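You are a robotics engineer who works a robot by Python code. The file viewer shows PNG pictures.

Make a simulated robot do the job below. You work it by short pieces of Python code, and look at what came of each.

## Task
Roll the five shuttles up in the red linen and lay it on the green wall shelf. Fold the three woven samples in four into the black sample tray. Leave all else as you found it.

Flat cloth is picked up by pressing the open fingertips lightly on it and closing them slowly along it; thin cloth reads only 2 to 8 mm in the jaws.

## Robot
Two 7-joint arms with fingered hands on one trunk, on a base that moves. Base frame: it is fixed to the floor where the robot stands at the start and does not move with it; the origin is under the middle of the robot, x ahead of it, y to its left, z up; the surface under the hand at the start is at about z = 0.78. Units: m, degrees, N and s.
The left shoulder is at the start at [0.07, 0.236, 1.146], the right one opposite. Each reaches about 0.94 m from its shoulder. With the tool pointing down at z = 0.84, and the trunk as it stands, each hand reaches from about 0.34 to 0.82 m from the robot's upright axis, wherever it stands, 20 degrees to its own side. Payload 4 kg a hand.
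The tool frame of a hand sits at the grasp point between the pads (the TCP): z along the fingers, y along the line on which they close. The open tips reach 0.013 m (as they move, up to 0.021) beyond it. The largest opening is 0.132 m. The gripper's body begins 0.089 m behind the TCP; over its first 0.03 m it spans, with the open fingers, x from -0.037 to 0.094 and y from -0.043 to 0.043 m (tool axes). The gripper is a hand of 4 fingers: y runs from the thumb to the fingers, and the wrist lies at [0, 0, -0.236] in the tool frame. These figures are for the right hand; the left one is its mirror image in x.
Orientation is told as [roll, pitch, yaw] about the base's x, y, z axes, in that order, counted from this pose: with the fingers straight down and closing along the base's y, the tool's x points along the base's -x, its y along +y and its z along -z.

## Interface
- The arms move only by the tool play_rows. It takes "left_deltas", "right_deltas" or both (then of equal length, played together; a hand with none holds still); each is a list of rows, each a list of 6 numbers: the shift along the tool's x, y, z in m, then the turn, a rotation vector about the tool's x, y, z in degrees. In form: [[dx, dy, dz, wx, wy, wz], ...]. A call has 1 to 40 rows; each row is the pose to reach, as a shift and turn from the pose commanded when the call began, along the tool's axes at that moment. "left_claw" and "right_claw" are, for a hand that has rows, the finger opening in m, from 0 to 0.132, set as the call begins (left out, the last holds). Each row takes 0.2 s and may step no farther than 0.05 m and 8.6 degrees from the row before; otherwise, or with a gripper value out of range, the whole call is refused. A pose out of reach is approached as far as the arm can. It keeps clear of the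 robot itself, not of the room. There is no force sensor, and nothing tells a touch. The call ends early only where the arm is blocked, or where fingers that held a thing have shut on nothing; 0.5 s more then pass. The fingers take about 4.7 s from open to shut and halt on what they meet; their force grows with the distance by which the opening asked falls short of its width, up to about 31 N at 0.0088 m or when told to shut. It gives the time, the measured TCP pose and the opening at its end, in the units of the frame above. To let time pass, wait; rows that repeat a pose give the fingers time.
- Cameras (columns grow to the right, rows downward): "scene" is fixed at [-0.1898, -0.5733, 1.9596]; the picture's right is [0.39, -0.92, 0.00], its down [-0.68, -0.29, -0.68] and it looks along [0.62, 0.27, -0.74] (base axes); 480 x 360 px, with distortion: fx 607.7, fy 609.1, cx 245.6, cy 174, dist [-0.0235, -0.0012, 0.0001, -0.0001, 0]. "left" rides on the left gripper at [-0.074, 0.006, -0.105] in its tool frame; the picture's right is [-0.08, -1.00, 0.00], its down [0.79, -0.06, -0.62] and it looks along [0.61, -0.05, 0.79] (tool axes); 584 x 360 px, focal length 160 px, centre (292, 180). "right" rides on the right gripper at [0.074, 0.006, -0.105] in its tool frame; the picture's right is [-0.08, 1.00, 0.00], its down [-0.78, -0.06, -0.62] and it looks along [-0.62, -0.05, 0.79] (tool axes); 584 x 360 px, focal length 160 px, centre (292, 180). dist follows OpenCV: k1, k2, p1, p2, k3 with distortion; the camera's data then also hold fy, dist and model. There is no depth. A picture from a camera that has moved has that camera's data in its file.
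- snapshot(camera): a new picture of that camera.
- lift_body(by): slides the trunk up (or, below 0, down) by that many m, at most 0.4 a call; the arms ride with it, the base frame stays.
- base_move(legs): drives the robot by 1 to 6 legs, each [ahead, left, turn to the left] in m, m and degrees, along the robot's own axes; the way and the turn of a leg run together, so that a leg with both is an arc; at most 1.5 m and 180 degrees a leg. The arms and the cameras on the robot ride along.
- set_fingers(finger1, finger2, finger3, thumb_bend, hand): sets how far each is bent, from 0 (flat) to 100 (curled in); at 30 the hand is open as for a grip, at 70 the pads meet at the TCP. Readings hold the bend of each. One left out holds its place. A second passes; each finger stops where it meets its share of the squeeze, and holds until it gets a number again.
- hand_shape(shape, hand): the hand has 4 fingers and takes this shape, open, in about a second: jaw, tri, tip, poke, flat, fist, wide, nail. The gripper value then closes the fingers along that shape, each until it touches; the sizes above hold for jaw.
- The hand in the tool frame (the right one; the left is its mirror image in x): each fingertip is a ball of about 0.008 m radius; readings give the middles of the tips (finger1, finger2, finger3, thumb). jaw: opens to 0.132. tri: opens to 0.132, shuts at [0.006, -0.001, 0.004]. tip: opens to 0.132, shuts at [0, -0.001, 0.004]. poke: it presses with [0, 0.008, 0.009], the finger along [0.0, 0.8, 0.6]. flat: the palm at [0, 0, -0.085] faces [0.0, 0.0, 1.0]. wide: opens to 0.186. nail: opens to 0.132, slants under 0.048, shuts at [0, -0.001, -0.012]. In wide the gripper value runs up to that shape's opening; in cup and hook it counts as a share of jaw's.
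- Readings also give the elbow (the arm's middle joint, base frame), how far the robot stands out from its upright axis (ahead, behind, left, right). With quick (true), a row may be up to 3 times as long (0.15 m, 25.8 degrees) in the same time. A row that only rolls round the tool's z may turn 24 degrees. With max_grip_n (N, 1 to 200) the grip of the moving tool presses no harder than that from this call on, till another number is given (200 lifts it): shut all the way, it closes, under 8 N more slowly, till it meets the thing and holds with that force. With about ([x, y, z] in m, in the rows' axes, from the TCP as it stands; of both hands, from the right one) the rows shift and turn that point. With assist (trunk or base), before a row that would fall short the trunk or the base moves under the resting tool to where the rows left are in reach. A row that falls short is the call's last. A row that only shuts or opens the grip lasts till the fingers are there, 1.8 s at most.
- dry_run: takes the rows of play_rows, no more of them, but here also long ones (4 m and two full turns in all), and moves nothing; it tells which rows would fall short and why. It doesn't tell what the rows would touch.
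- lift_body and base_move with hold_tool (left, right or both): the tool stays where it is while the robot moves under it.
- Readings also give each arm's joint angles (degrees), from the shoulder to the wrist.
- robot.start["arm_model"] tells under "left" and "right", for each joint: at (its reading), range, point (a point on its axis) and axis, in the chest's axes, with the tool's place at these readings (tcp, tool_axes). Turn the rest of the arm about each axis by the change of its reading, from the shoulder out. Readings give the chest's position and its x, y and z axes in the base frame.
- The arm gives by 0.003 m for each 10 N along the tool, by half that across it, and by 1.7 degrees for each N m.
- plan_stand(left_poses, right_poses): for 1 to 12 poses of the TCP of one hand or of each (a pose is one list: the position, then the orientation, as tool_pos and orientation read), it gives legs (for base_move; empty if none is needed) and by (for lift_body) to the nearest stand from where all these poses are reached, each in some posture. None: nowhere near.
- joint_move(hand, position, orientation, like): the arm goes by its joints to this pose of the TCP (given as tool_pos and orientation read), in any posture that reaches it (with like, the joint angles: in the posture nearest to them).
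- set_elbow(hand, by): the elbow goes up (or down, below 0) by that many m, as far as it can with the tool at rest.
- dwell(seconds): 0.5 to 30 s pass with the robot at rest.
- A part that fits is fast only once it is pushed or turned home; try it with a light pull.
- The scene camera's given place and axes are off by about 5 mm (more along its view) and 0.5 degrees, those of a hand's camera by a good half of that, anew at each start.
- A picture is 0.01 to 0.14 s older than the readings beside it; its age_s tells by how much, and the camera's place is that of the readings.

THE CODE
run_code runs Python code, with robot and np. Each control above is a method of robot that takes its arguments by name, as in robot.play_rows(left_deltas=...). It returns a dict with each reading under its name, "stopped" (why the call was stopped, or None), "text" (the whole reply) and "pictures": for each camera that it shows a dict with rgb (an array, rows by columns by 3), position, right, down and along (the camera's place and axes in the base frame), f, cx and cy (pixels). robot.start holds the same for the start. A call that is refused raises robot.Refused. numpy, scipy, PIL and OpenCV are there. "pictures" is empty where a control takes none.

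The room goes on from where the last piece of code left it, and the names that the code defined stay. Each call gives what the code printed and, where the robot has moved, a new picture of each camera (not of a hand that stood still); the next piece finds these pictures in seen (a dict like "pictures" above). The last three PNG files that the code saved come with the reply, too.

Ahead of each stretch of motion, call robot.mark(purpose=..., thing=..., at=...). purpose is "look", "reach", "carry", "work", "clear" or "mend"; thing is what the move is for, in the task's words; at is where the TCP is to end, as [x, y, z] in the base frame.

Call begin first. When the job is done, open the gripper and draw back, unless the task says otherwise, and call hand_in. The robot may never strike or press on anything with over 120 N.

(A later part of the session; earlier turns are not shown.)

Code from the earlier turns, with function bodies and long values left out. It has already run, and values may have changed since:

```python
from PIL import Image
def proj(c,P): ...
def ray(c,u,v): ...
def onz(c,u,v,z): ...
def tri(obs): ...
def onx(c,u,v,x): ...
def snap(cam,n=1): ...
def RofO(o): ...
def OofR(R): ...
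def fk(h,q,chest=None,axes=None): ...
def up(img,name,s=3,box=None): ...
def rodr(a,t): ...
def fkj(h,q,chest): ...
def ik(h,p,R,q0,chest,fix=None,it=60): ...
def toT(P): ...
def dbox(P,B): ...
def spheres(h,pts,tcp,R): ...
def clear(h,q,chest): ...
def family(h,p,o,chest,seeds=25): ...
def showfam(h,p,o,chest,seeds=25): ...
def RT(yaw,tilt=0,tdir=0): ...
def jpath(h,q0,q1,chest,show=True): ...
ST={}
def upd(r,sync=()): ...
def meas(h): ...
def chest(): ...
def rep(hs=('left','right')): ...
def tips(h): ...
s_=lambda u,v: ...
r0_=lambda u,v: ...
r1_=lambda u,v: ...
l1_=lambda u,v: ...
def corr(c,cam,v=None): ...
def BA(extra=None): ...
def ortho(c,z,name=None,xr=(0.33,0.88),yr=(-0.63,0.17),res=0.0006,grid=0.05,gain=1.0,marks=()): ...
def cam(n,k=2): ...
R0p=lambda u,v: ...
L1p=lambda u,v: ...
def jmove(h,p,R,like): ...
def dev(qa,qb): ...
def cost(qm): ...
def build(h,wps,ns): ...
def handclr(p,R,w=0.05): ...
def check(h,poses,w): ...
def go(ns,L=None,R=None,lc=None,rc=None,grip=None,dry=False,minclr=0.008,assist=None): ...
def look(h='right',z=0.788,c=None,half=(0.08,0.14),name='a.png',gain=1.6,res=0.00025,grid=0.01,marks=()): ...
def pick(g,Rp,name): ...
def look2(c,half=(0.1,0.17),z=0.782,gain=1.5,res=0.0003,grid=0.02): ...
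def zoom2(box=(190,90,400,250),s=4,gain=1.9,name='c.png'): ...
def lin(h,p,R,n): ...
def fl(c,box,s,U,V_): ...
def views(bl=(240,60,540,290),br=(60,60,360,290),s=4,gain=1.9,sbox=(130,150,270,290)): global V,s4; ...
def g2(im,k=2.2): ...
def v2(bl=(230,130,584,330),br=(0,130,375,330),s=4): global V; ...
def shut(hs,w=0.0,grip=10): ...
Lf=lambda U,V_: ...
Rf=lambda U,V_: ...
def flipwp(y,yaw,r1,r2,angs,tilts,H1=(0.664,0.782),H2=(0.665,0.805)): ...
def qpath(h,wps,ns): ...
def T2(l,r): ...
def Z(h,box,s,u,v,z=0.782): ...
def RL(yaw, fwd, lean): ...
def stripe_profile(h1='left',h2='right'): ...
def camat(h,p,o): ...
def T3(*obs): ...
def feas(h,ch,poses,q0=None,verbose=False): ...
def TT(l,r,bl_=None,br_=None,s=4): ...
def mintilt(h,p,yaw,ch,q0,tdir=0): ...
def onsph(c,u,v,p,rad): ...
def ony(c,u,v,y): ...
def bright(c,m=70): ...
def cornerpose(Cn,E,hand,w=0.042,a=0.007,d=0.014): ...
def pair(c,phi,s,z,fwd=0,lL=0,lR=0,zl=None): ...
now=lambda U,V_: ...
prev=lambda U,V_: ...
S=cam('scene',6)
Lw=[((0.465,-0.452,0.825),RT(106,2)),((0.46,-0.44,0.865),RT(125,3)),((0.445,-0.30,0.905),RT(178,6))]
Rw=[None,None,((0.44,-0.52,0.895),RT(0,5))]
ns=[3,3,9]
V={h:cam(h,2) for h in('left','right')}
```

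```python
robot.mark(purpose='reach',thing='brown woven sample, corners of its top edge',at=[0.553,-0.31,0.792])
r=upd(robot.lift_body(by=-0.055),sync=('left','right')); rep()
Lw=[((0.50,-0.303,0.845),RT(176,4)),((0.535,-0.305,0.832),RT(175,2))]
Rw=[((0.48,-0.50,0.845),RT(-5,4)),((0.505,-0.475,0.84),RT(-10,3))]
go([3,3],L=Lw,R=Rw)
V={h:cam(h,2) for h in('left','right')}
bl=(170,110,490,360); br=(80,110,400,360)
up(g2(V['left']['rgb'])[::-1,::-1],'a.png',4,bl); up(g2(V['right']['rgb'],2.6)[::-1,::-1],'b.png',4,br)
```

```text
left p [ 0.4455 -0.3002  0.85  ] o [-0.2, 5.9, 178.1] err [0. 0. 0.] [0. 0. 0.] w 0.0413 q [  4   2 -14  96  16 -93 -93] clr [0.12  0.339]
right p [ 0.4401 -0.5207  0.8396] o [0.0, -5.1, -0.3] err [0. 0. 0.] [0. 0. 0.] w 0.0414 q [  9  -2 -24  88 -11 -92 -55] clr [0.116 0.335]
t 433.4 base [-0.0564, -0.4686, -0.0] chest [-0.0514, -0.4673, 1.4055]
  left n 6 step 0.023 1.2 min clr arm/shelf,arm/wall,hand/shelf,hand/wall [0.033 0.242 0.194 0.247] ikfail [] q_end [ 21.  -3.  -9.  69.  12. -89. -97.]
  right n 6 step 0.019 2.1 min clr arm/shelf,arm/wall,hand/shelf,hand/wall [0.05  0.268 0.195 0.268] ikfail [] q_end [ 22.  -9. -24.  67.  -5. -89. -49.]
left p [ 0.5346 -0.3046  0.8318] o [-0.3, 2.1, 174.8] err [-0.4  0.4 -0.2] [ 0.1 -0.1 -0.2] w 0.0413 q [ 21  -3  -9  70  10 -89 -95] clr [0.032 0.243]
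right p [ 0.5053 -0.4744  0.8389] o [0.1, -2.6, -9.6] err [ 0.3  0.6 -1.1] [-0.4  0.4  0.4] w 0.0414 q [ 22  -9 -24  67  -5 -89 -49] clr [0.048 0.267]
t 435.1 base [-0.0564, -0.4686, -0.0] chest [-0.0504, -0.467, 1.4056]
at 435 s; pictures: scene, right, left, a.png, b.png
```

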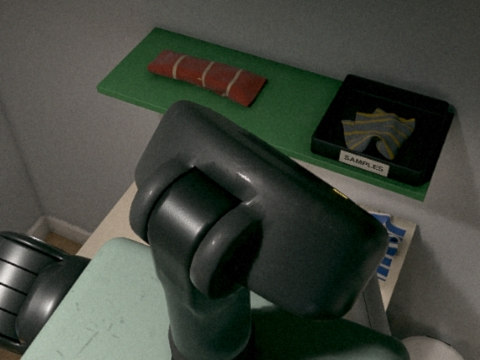

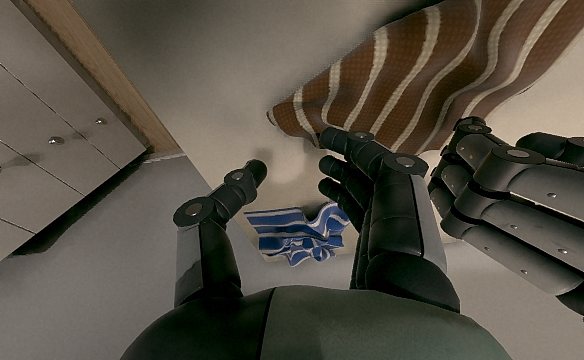

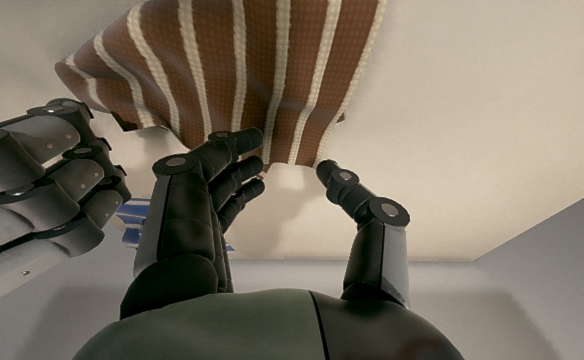

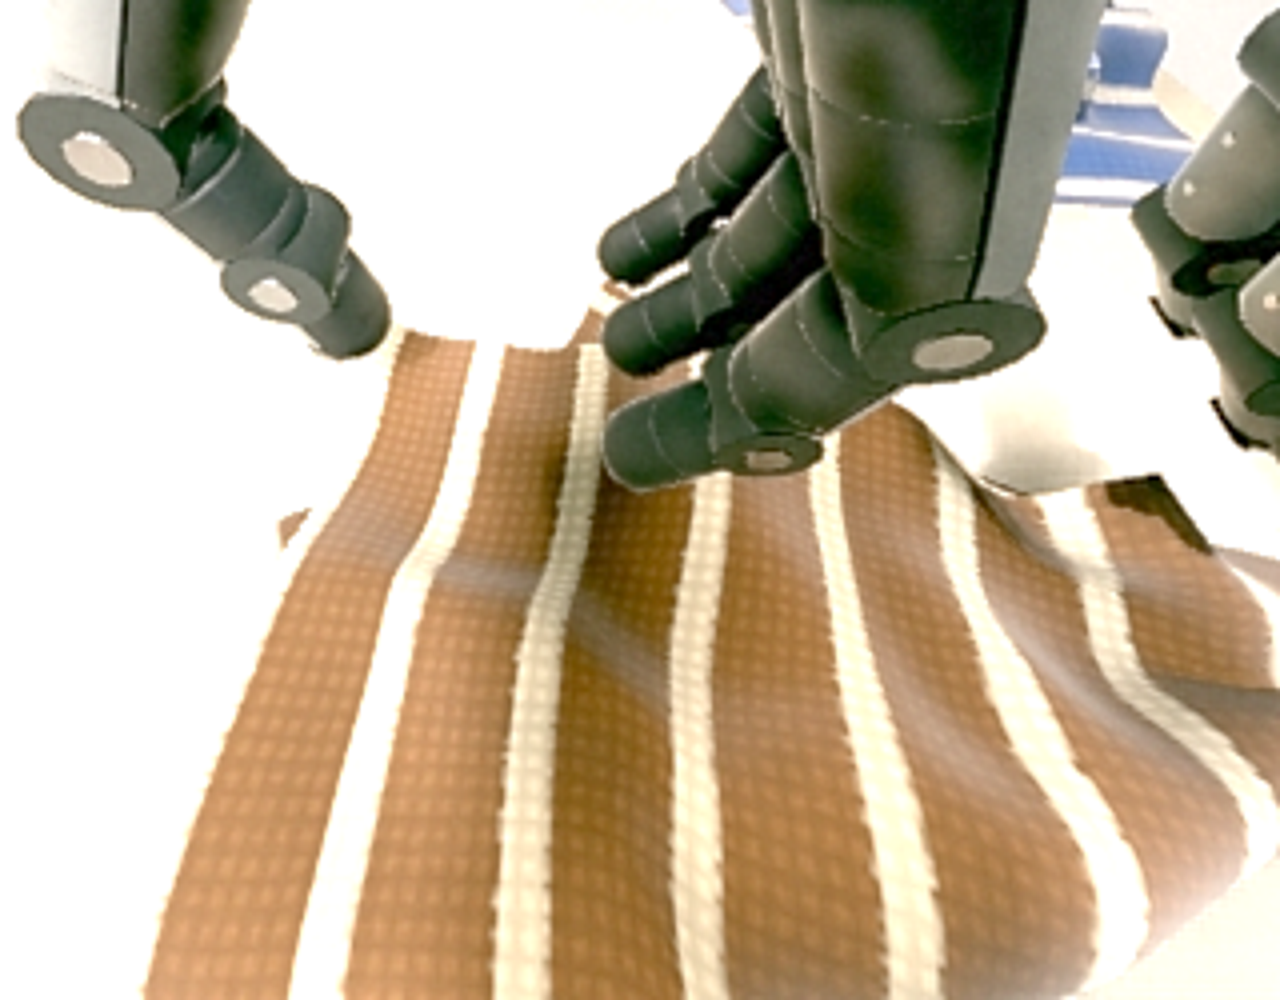

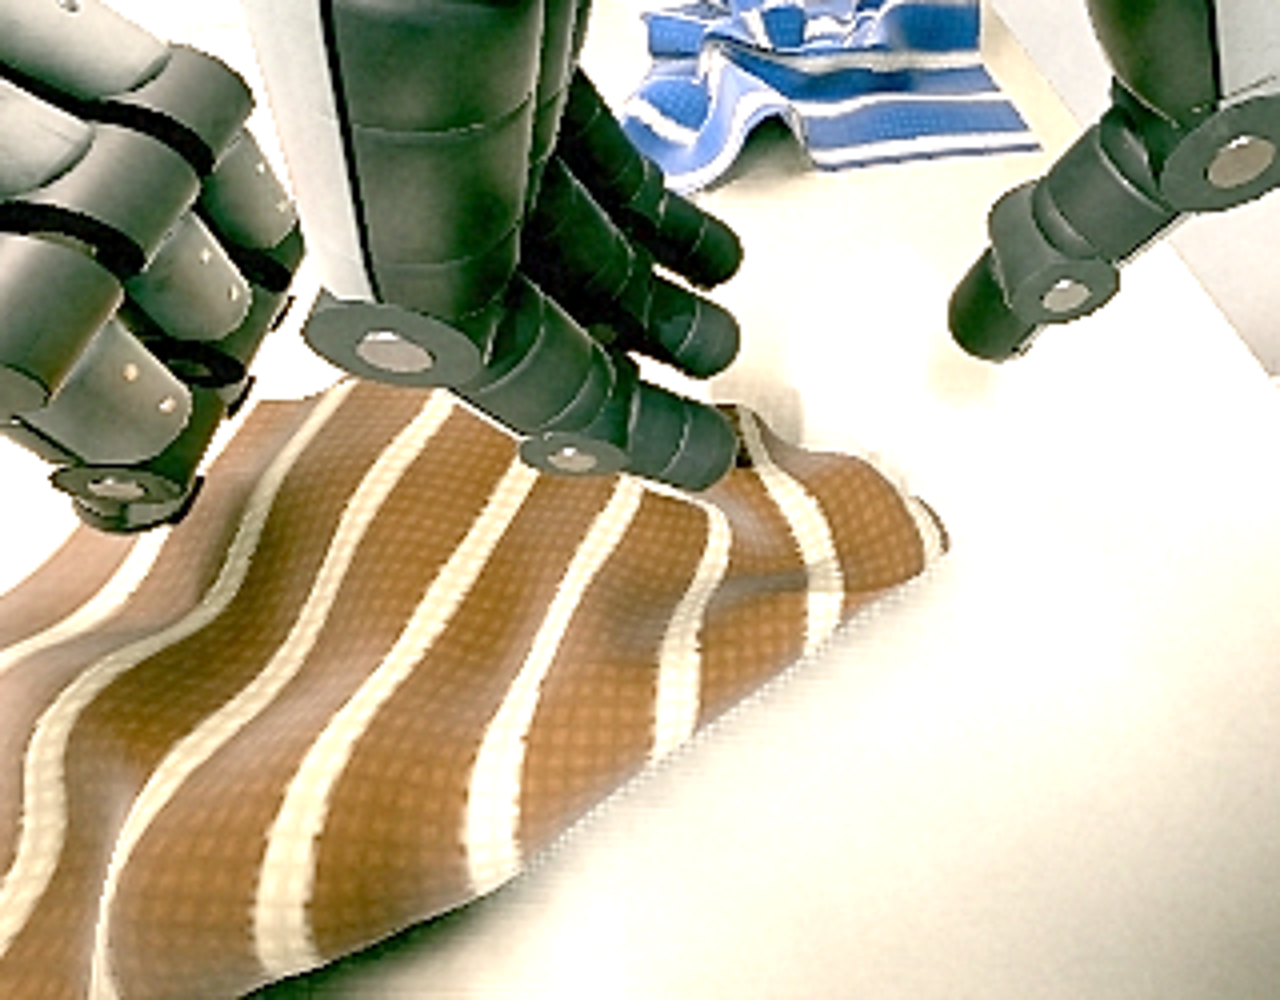

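```python
Cn=Z('left',bl,4,392,327); E=Z('left',bl,4,590,346,0.784); print(Cn,Z('left',bl,4,490,343),E,'side',Z('left',bl,4,370,430),'B',Z('left',bl,4,607,283),Z('left',bl,4,570,345),'bit',Z('left',bl,4,285,520))
print(TT((1160,478),(745,408)),TT((1065,490),(640,480)),TT((1255,800),(680,735)))
ortho(V['right'],0.788,'b.png',xr=(0.42,0.62),yr=(-0.53,-0.33),res=0.0002,grid=0.02,gain=2.0)
```

```text
[ 0.5687 -0.2758  0.782 ] [ 0.5626 -0.3041  0.782 ] [ 0.5597 -0.3319  0.784 ] side [ 0.5361 -0.2728  0.782 ] B [ 0.5842 -0.3403  0.782 ] [ 0.5615 -0.3267  0.782 ] bit [ 0.5134 -0.2553  0.782 ]
(array([ 0.5143, -0.4504,  0.7964]), 0.0001) (array([ 0.506 , -0.424 ,  0.7982]), 0.005) (array([ 0.4547, -0.4291,  0.7941]), 0.0052)
at 435 s; pictures: b.png
```

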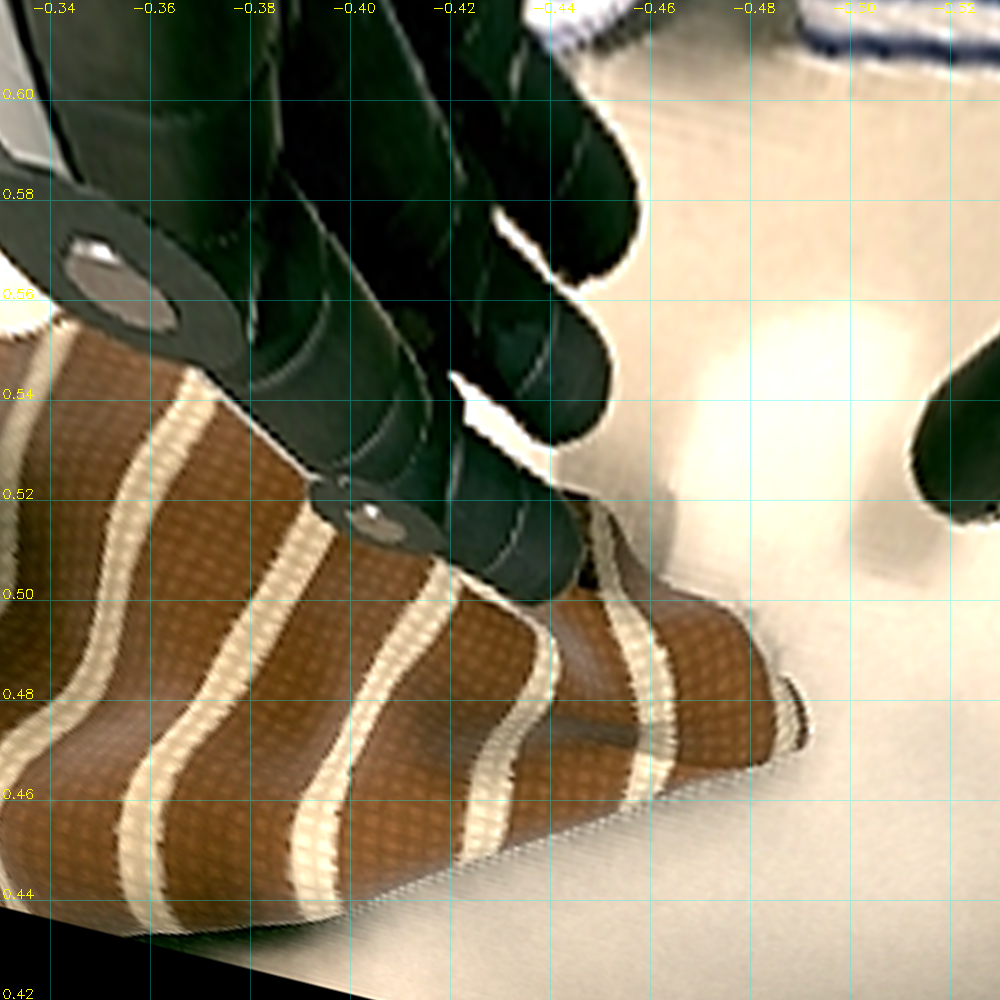

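```python
robot.mark(purpose='reach',thing='brown woven sample, left corner',at=[0.549,-0.308,0.792])
go([2,2],L=[((0.547,-0.307,0.812),RT(172,0)),((0.548,-0.3075,0.7915),RT(171,0))])
print(tips('left').round(4))
V={'left':cam('left',2)}; up(g2(V['left']['rgb'],2.0)[::-1,::-1],'a.png',5,(190,110,410,280))
```

```text
left n 4 step 0.014 2.0 min clr arm/shelf,arm/wall,hand/shelf,hand/wall [0.032 0.226 0.21  0.231] ikfail [] q_end [ 27.  -5.  -7.  55.   7. -82. -98.]
left p [ 0.5483 -0.3081  0.795 ] o [0.1, 0.2, 171.2] err [ 0.3 -0.6  3.5] [-0.1 -0.2  0.2] w 0.0415 q [ 26  -5  -7  56   7 -82 -97] clr [0.052 0.228]
t 436.2 base [-0.0564, -0.4686, -0.0] chest [-0.0522, -0.4675, 1.4059]
[[ 0.5213 -0.333   0.7901]
 [ 0.5436 -0.3359  0.791 ]
 [ 0.5669 -0.34    0.7904]
 [ 0.5533 -0.2772  0.791 ]]
at 436 s; pictures: scene, left, a.png
```

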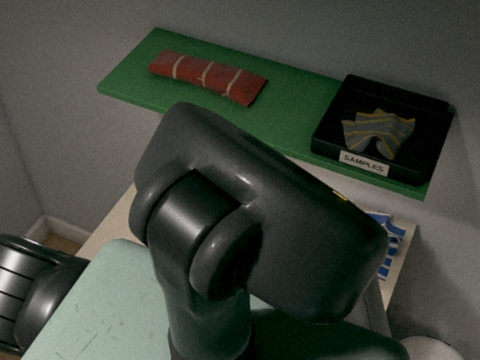

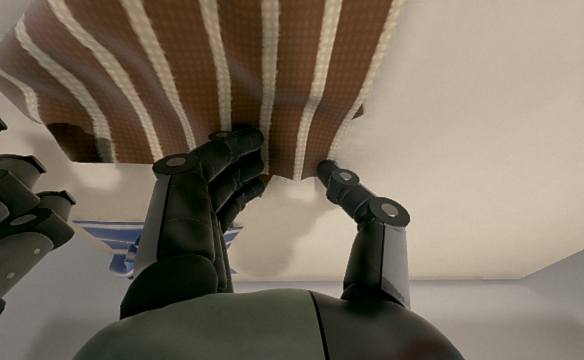

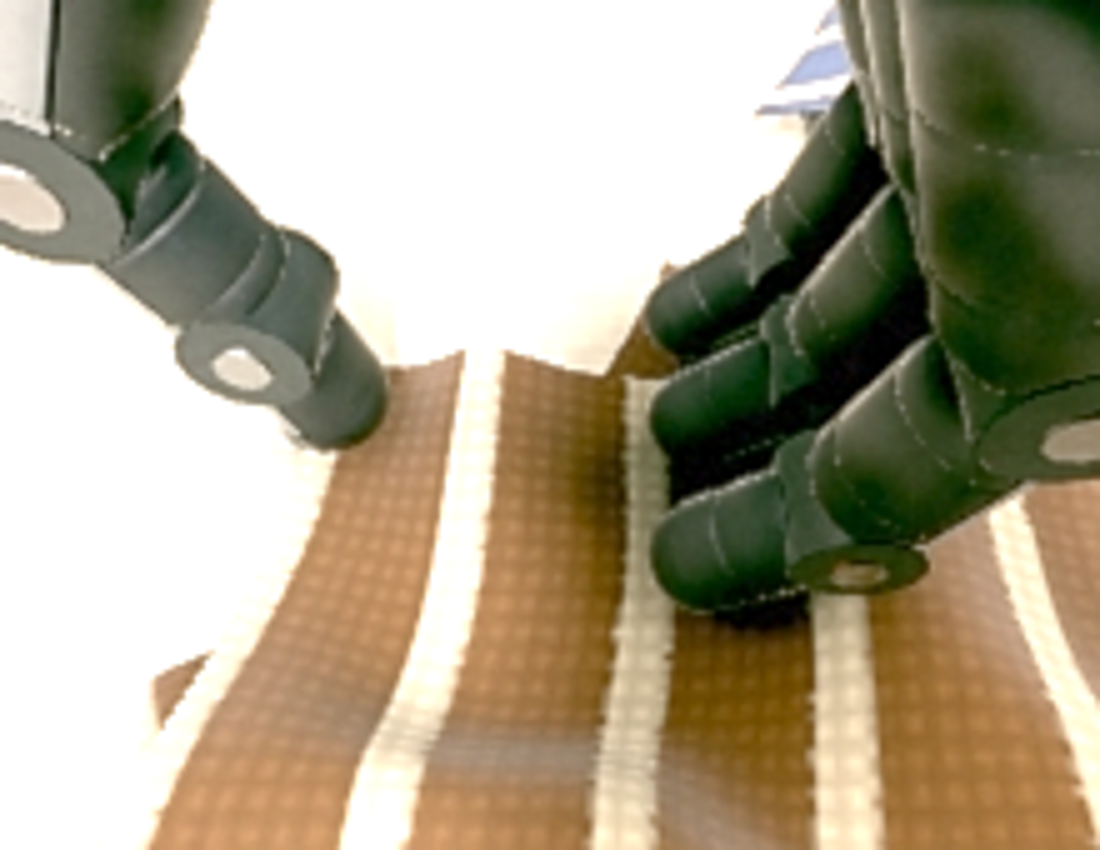

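```python
shut(['left'],0.0,10)
robot.mark(purpose='work',thing='brown woven sample, straighten its top edge',at=[0.555,-0.255,0.812])
go([2,4],L=[((0.549,-0.302,0.805),RT(172,0)),((0.555,-0.255,0.812),RT(174,1))],R=[None,((0.51,-0.455,0.835),RT(-10,3))])
print(ST['left_fingertips'])
V={h:cam(h,2) for h in('left','right')}
bl=(200,110,540,360); br=(80,110,400,360)
up(g2(V['left']['rgb'])[::-1,::-1],'a.png',3.6,bl); up(g2(V['right']['rgb'],2.4)[::-1,::-1],'b.png',4,br)
```

```text
left p [ 0.5495 -0.3077  0.7947] o [0.1, 0.3, 171.2] err [ 1.5 -0.2  3.2] [-0.1 -0.3  0.2] w 0.0 q [ 26  -5  -7  56   7 -82 -97] clr [0.051 0.226]
t 439.1 base [-0.0564, -0.4686, -0.0] chest [-0.0513, -0.467, 1.4056]
[[-0.0232, 0.0004, 0.0042], [-0.0002, 0.0171, 0.0043], [0.0234, -0.0025, 0.003], [-0.0005, 0.0002, 0.0033]]
  left n 6 step 0.016 0.7 min clr arm/shelf,arm/wall,hand/shelf,hand/wall [0.038 0.222 0.222 0.228] ikfail [] q_end [ 26.  -2.  -3.  60.   6. -85. -99.]
  right n 6 step 0.007 0.0 min clr arm/shelf,arm/wall,hand/shelf,hand/wall [0.049 0.263 0.196 0.263] ikfail [] q_end [ 24. -11. -25.  63.  -4. -87. -48.]
left p [ 0.555  -0.2549  0.8117] o [-0.3, 0.9, 173.8] err [ 0.   0.1 -0.3] [ 0.2  0.1 -0.2] w 0.0 q [ 25  -2  -3  61   5 -85 -98] clr [0.034 0.223]
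right p [ 0.5099 -0.454   0.8334] o [0.2, -2.7, -9.6] err [-0.1  1.  -1.6] [-0.3  0.3  0.4] w 0.0414 q [ 25 -10 -26  62 -11 -86 -42] clr [0.047 0.263]
t 441.2 base [-0.0564, -0.4686, -0.0] chest [-0.05, -0.4667, 1.4054]
[[-0.0227, 0.0002, 0.0035], [-0.0002, 0.019, 0.0052], [0.0234, -0.0025, 0.003], [0.0006, 0.0015, 0.002]]
at 441 s; pictures: scene, right, left, a.png, b.png
```

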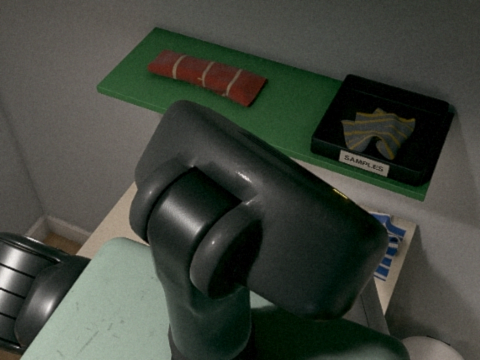

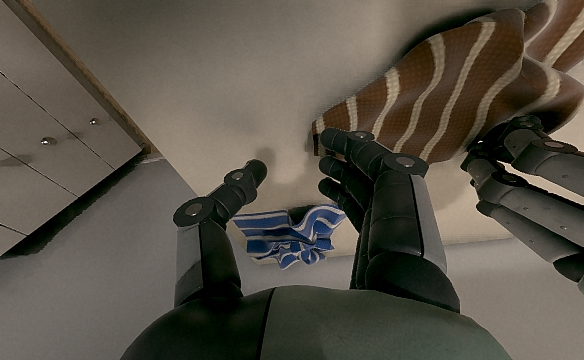

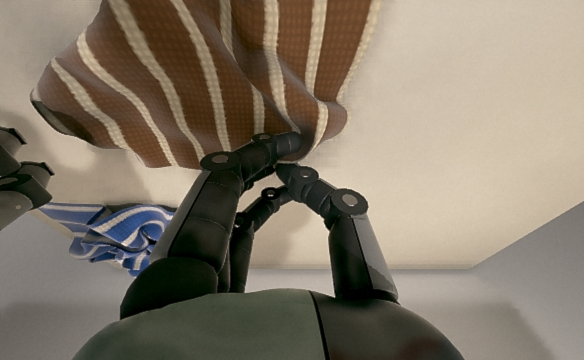

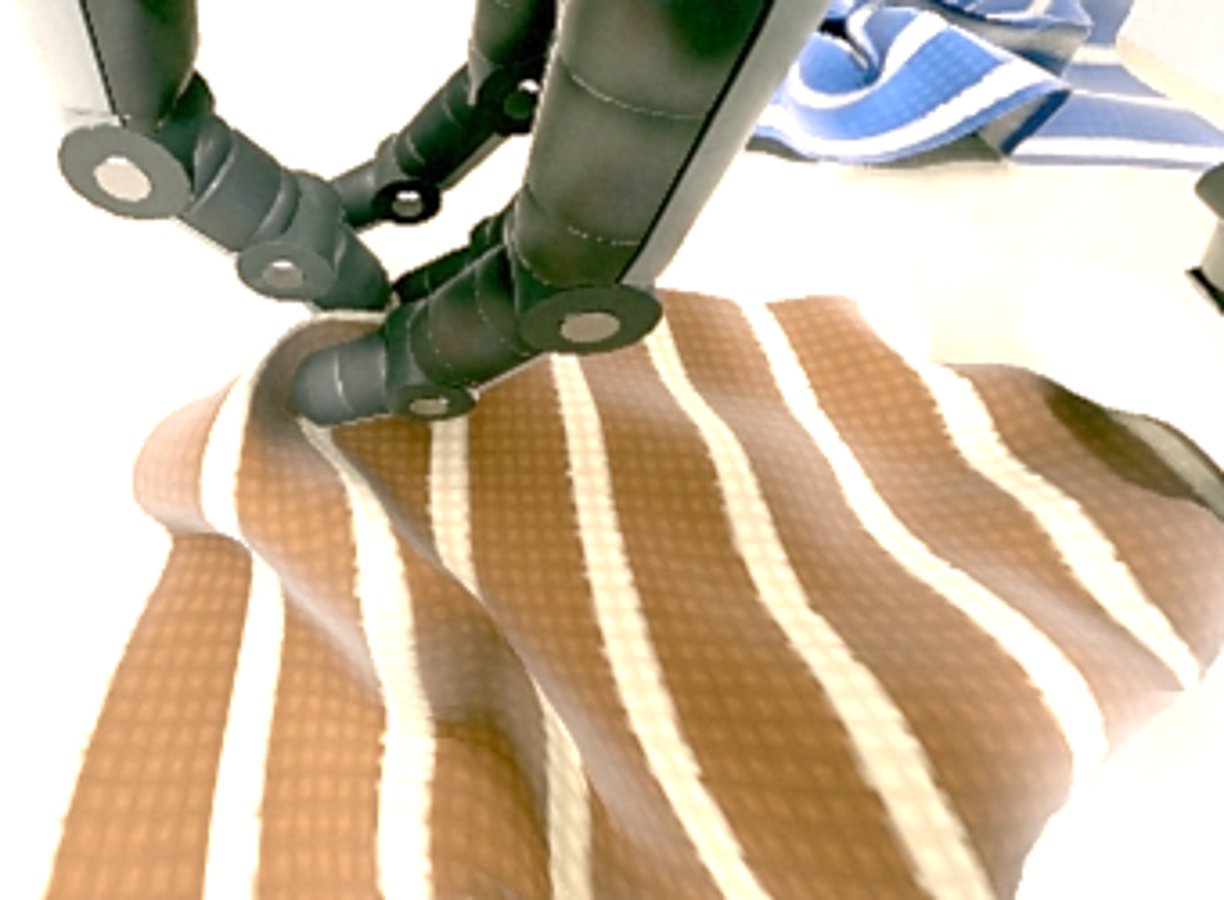

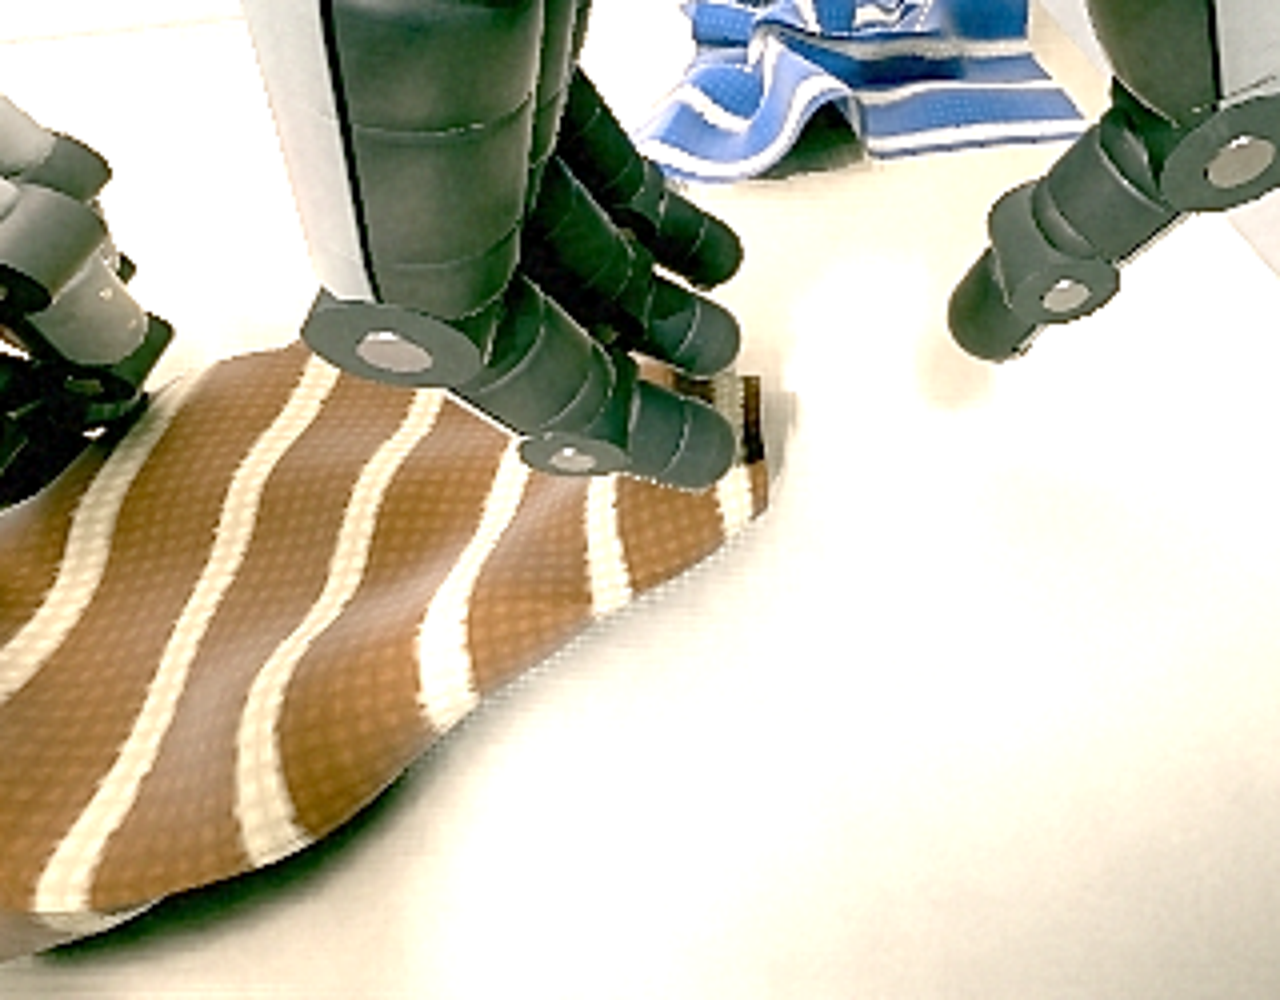

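```python
ortho(V['right'],0.786,'b.png',xr=(0.42,0.62),yr=(-0.48,-0.24),res=0.0002,grid=0.02,gain=2.0)
ortho(V['left'],0.786,'a.png',xr=(0.42,0.62),yr=(-0.48,-0.24),res=0.0002,grid=0.02,gain=1.6)
up(g2(V['left']['rgb'],2.4)[::-1,::-1],'s.png',8,(440,170,584,310))
print(tips('left').round(3))
```

```text
[[ 0.532 -0.253  0.808]
 [ 0.553 -0.274  0.806]
 [ 0.579 -0.255  0.809]
 [ 0.555 -0.256  0.81 ]]
at 441 s; pictures: b.png, a.png, s.png
```

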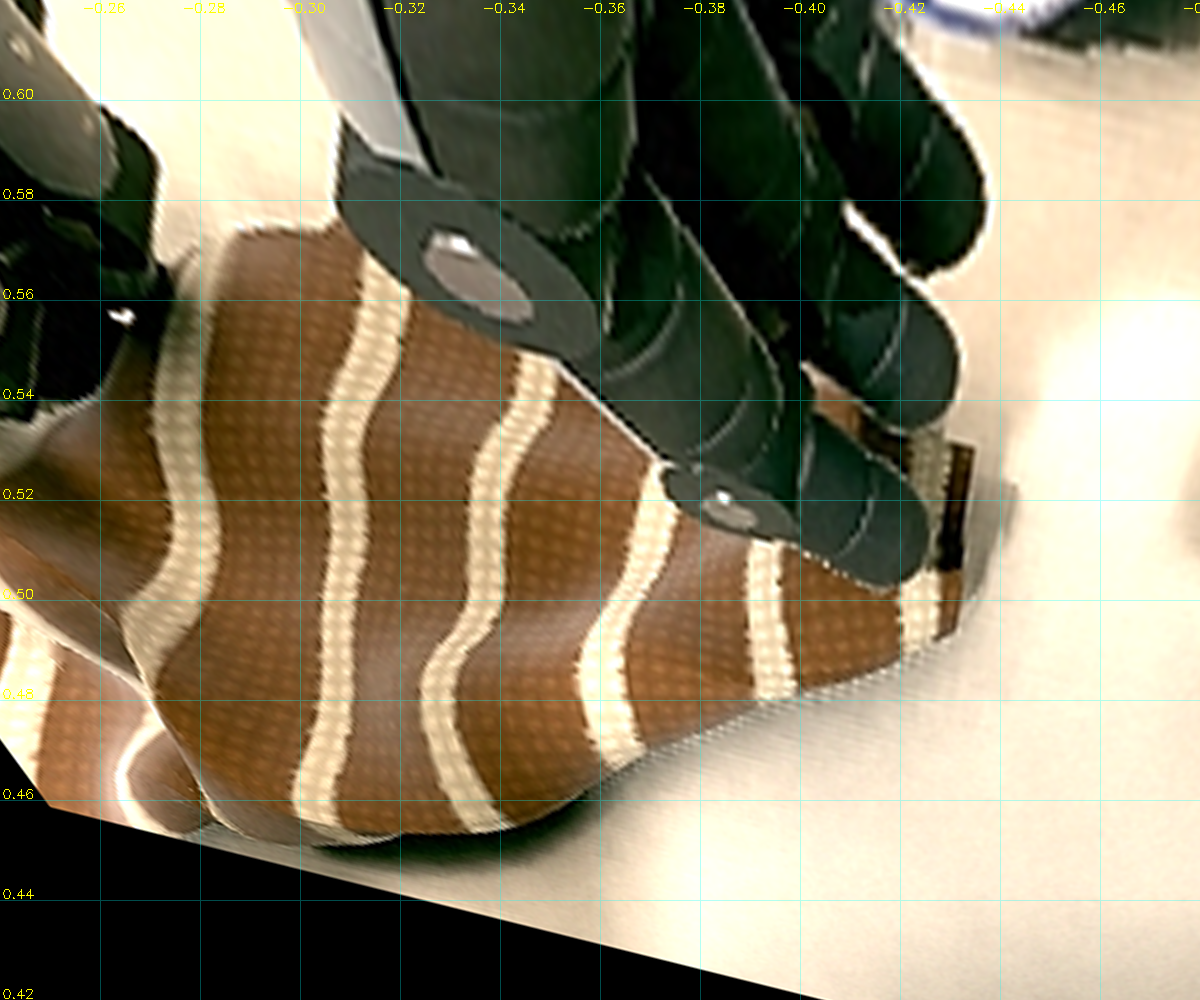

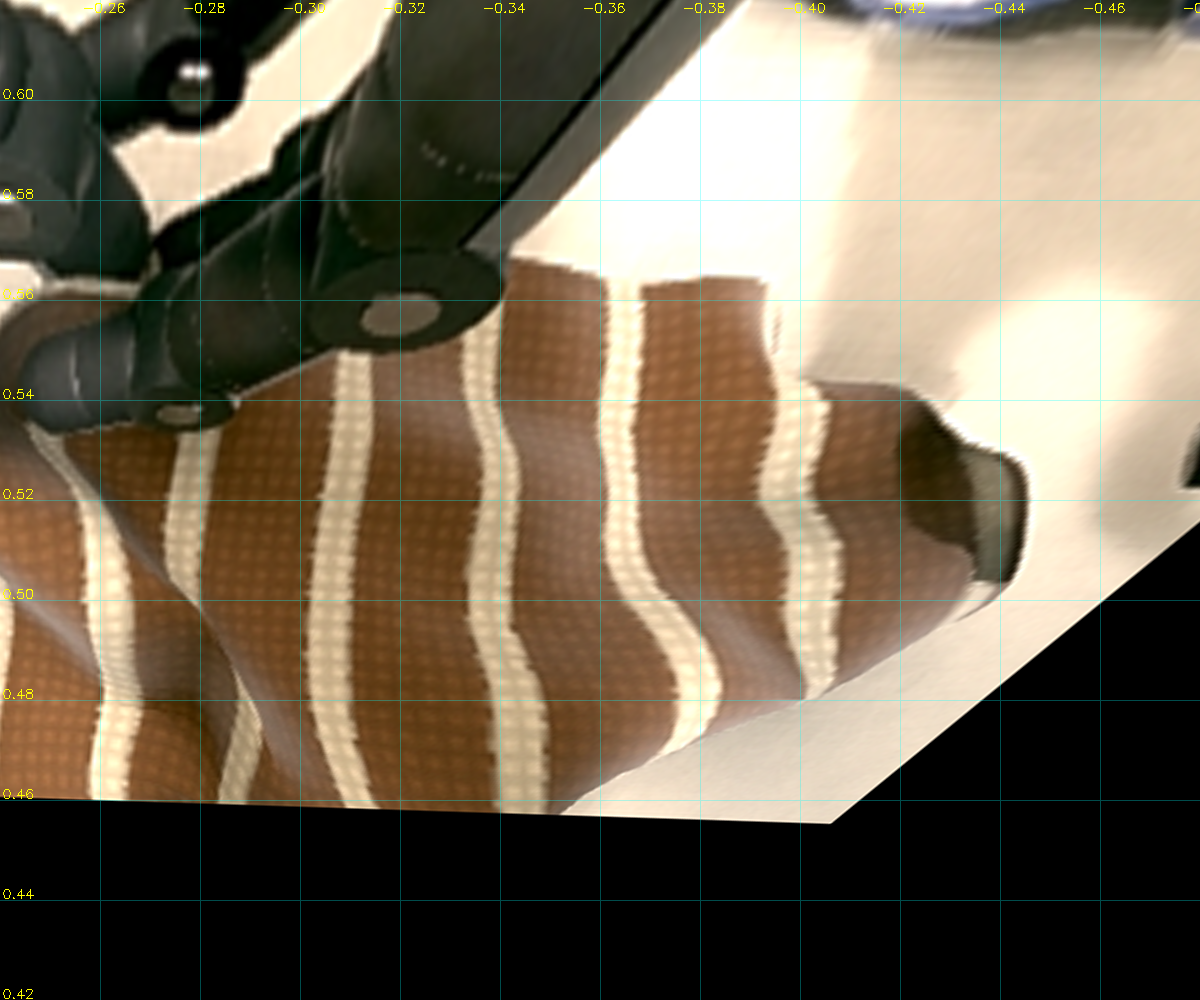

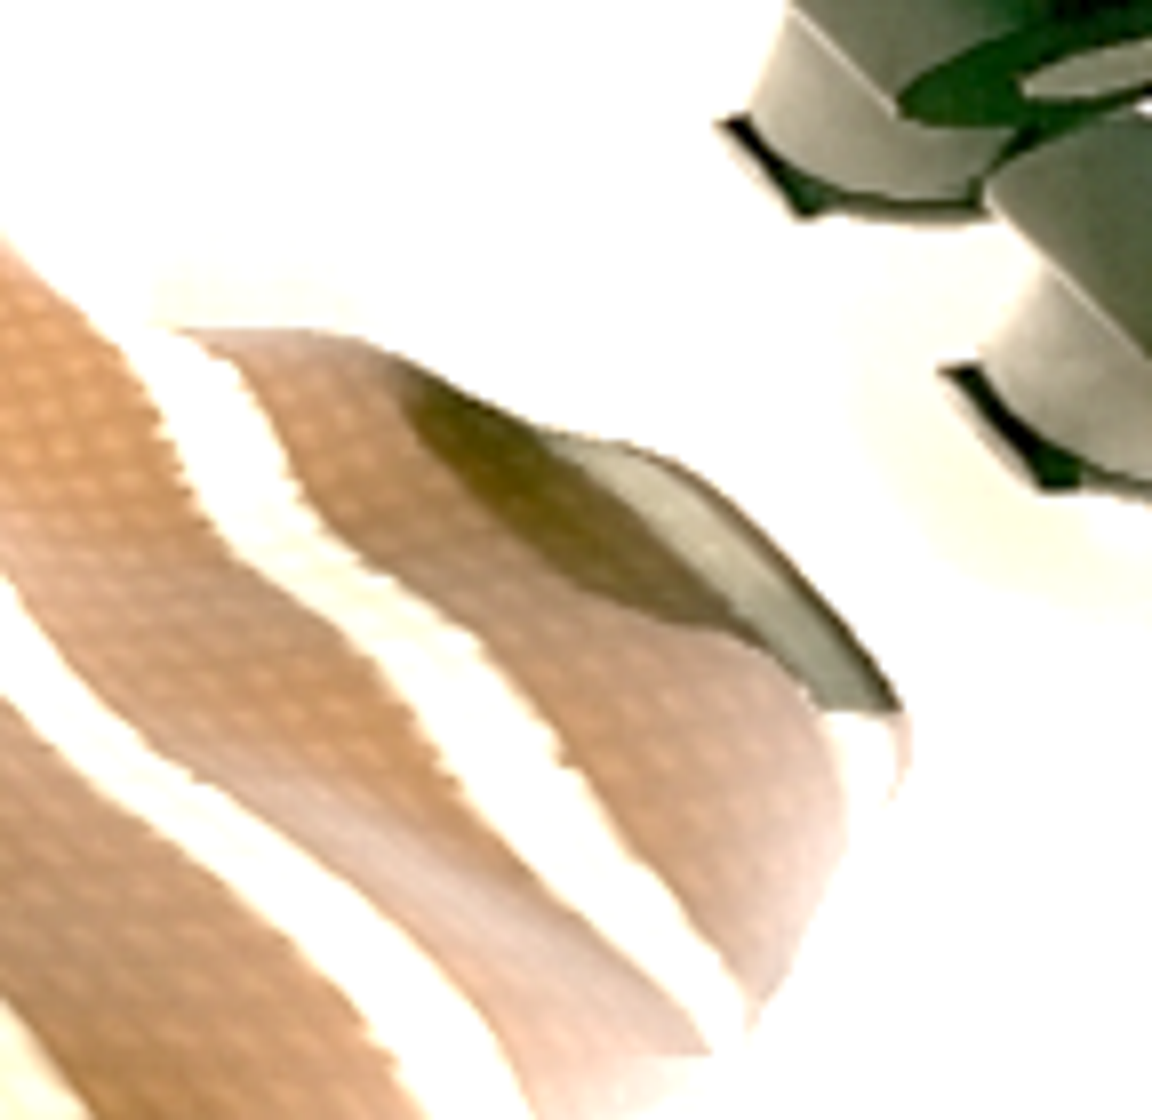

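```python
import inspect
print(rep())
```

```text
left p [ 0.555  -0.2549  0.8117] o [-0.3, 0.9, 173.8] err [ 0.   0.1 -0.3] [ 0.2  0.1 -0.2] w 0.0 q [ 25  -2  -3  61   5 -85 -98] clr [0.034 0.223]
right p [ 0.5099 -0.454   0.8334] o [0.2, -2.7, -9.6] err [-0.1  1.  -1.6] [-0.3  0.3  0.4] w 0.0414 q [ 25 -10 -26  62 -11 -86 -42] clr [0.047 0.263]
t 441.2 base [-0.0564, -0.4686, -0.0] chest [-0.05, -0.4667, 1.4054]
None
at 441 s; pictures: none, as the robot has not moved
```

```python
V={n:cam(n,3) for n in ('left','right','scene')}
def sv(name,arr,s=2):
    im=Image.fromarray(np.clip(arr,0,255).astype(np.uint8)); im=im.resize((im.width*s,im.height*s),Image.BICUBIC); im.save(name)
sv('r.png',V['right']['rgb']); sv('l.png',V['left']['rgb']); sv('s.png',V['scene']['rgb'])
```

```text
at 441 s; pictures: r.png, l.png, s.png
```

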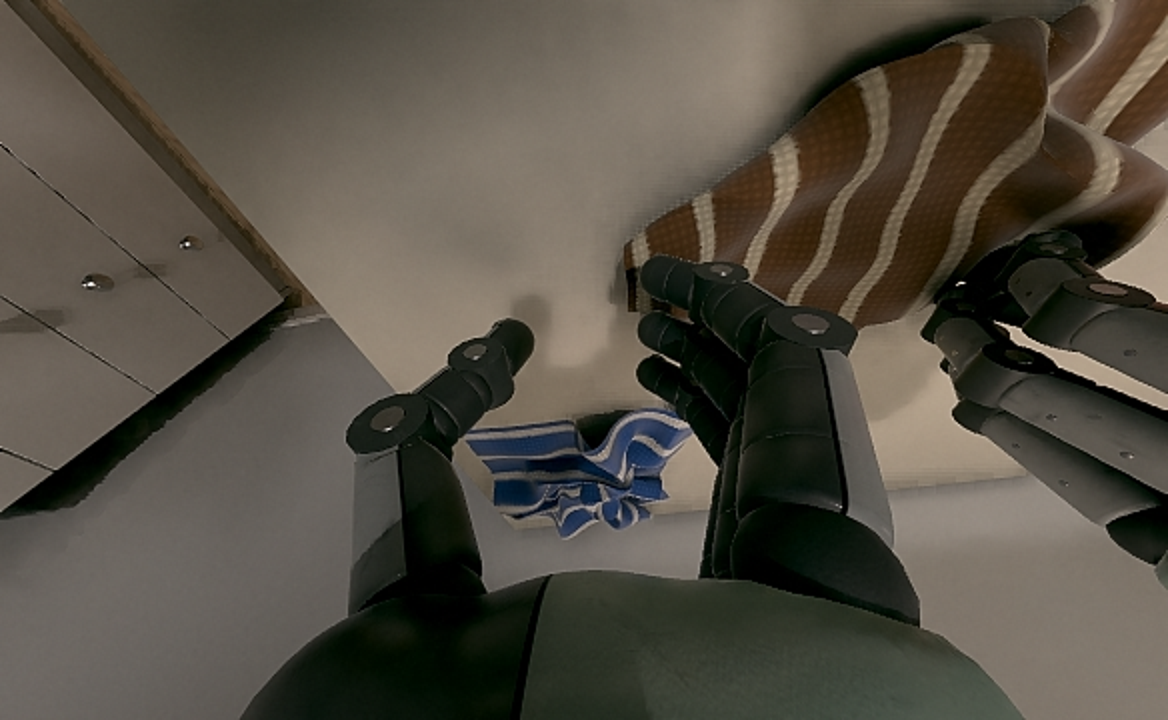

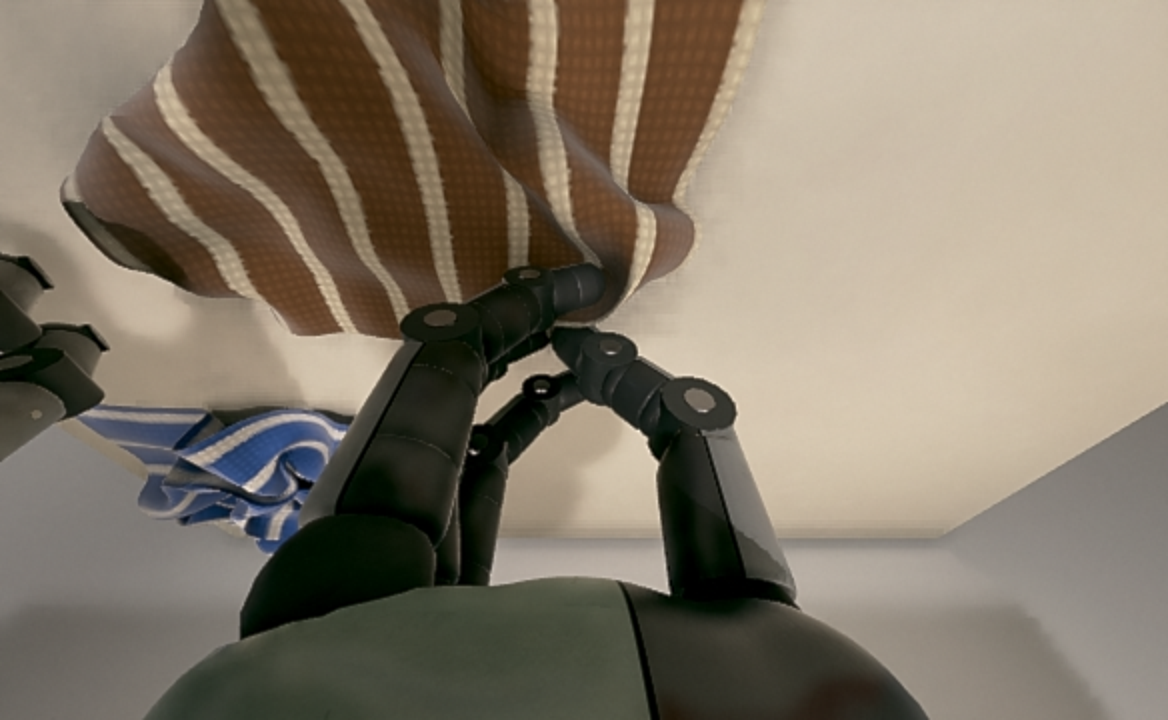

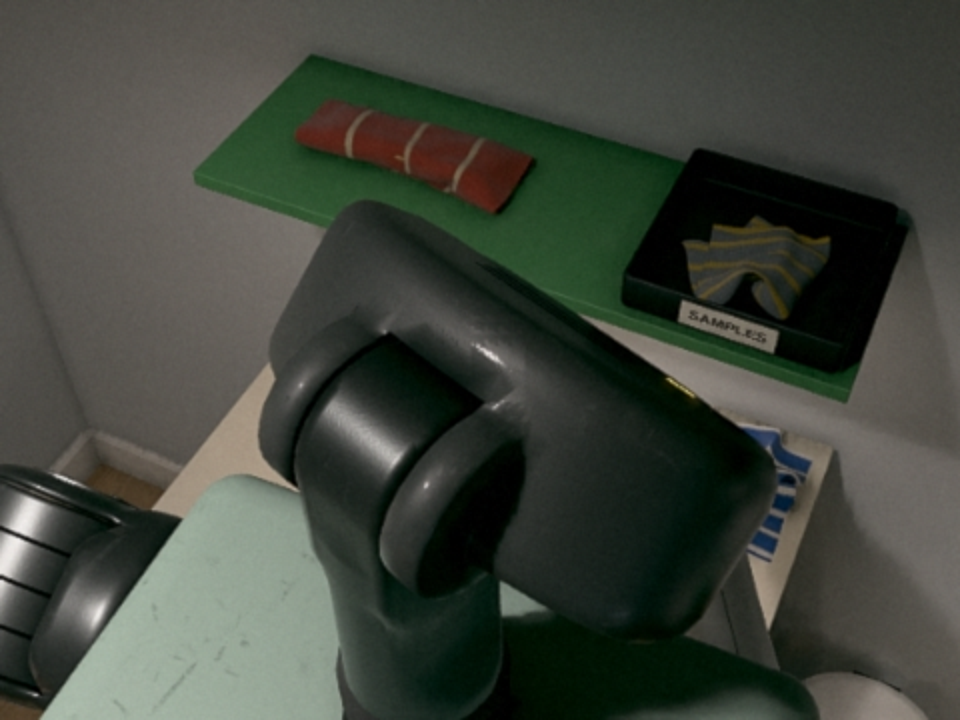

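```python
bl=(330,150,584,330); br=(0,170,300,360)
up(V['left']['rgb'][::-1,::-1],'a.png',5,bl); up(g2(V['right']['rgb'],1.6)[::-1,::-1],'b.png',4,br)
a=ortho(dict(V['left']),0.785,None,xr=(0.38,0.62),yr=(-0.48,-0.15),res=0.0005)
cr=dict(V['right']); cr['rgb']=g2(cr['rgb'],1.6)
b=ortho(cr,0.785,None,xr=(0.38,0.62),yr=(-0.48,-0.15),res=0.0005)
Image.fromarray(np.hstack([a,b])).save('c.png')
print(tips('left').round(4)); print(tips('right').round(4))
```

```text
[[ 0.5325 -0.2526  0.8078]
 [ 0.5528 -0.2737  0.8064]
 [ 0.5786 -0.2549  0.8091]
 [ 0.5555 -0.2564  0.8097]]
[[ 0.4922 -0.421   0.8265]
 [ 0.5143 -0.425   0.8296]
 [ 0.5379 -0.4292  0.8296]
 [ 0.506  -0.4842  0.829 ]]
at 441 s; pictures: a.png, b.png, c.png
```

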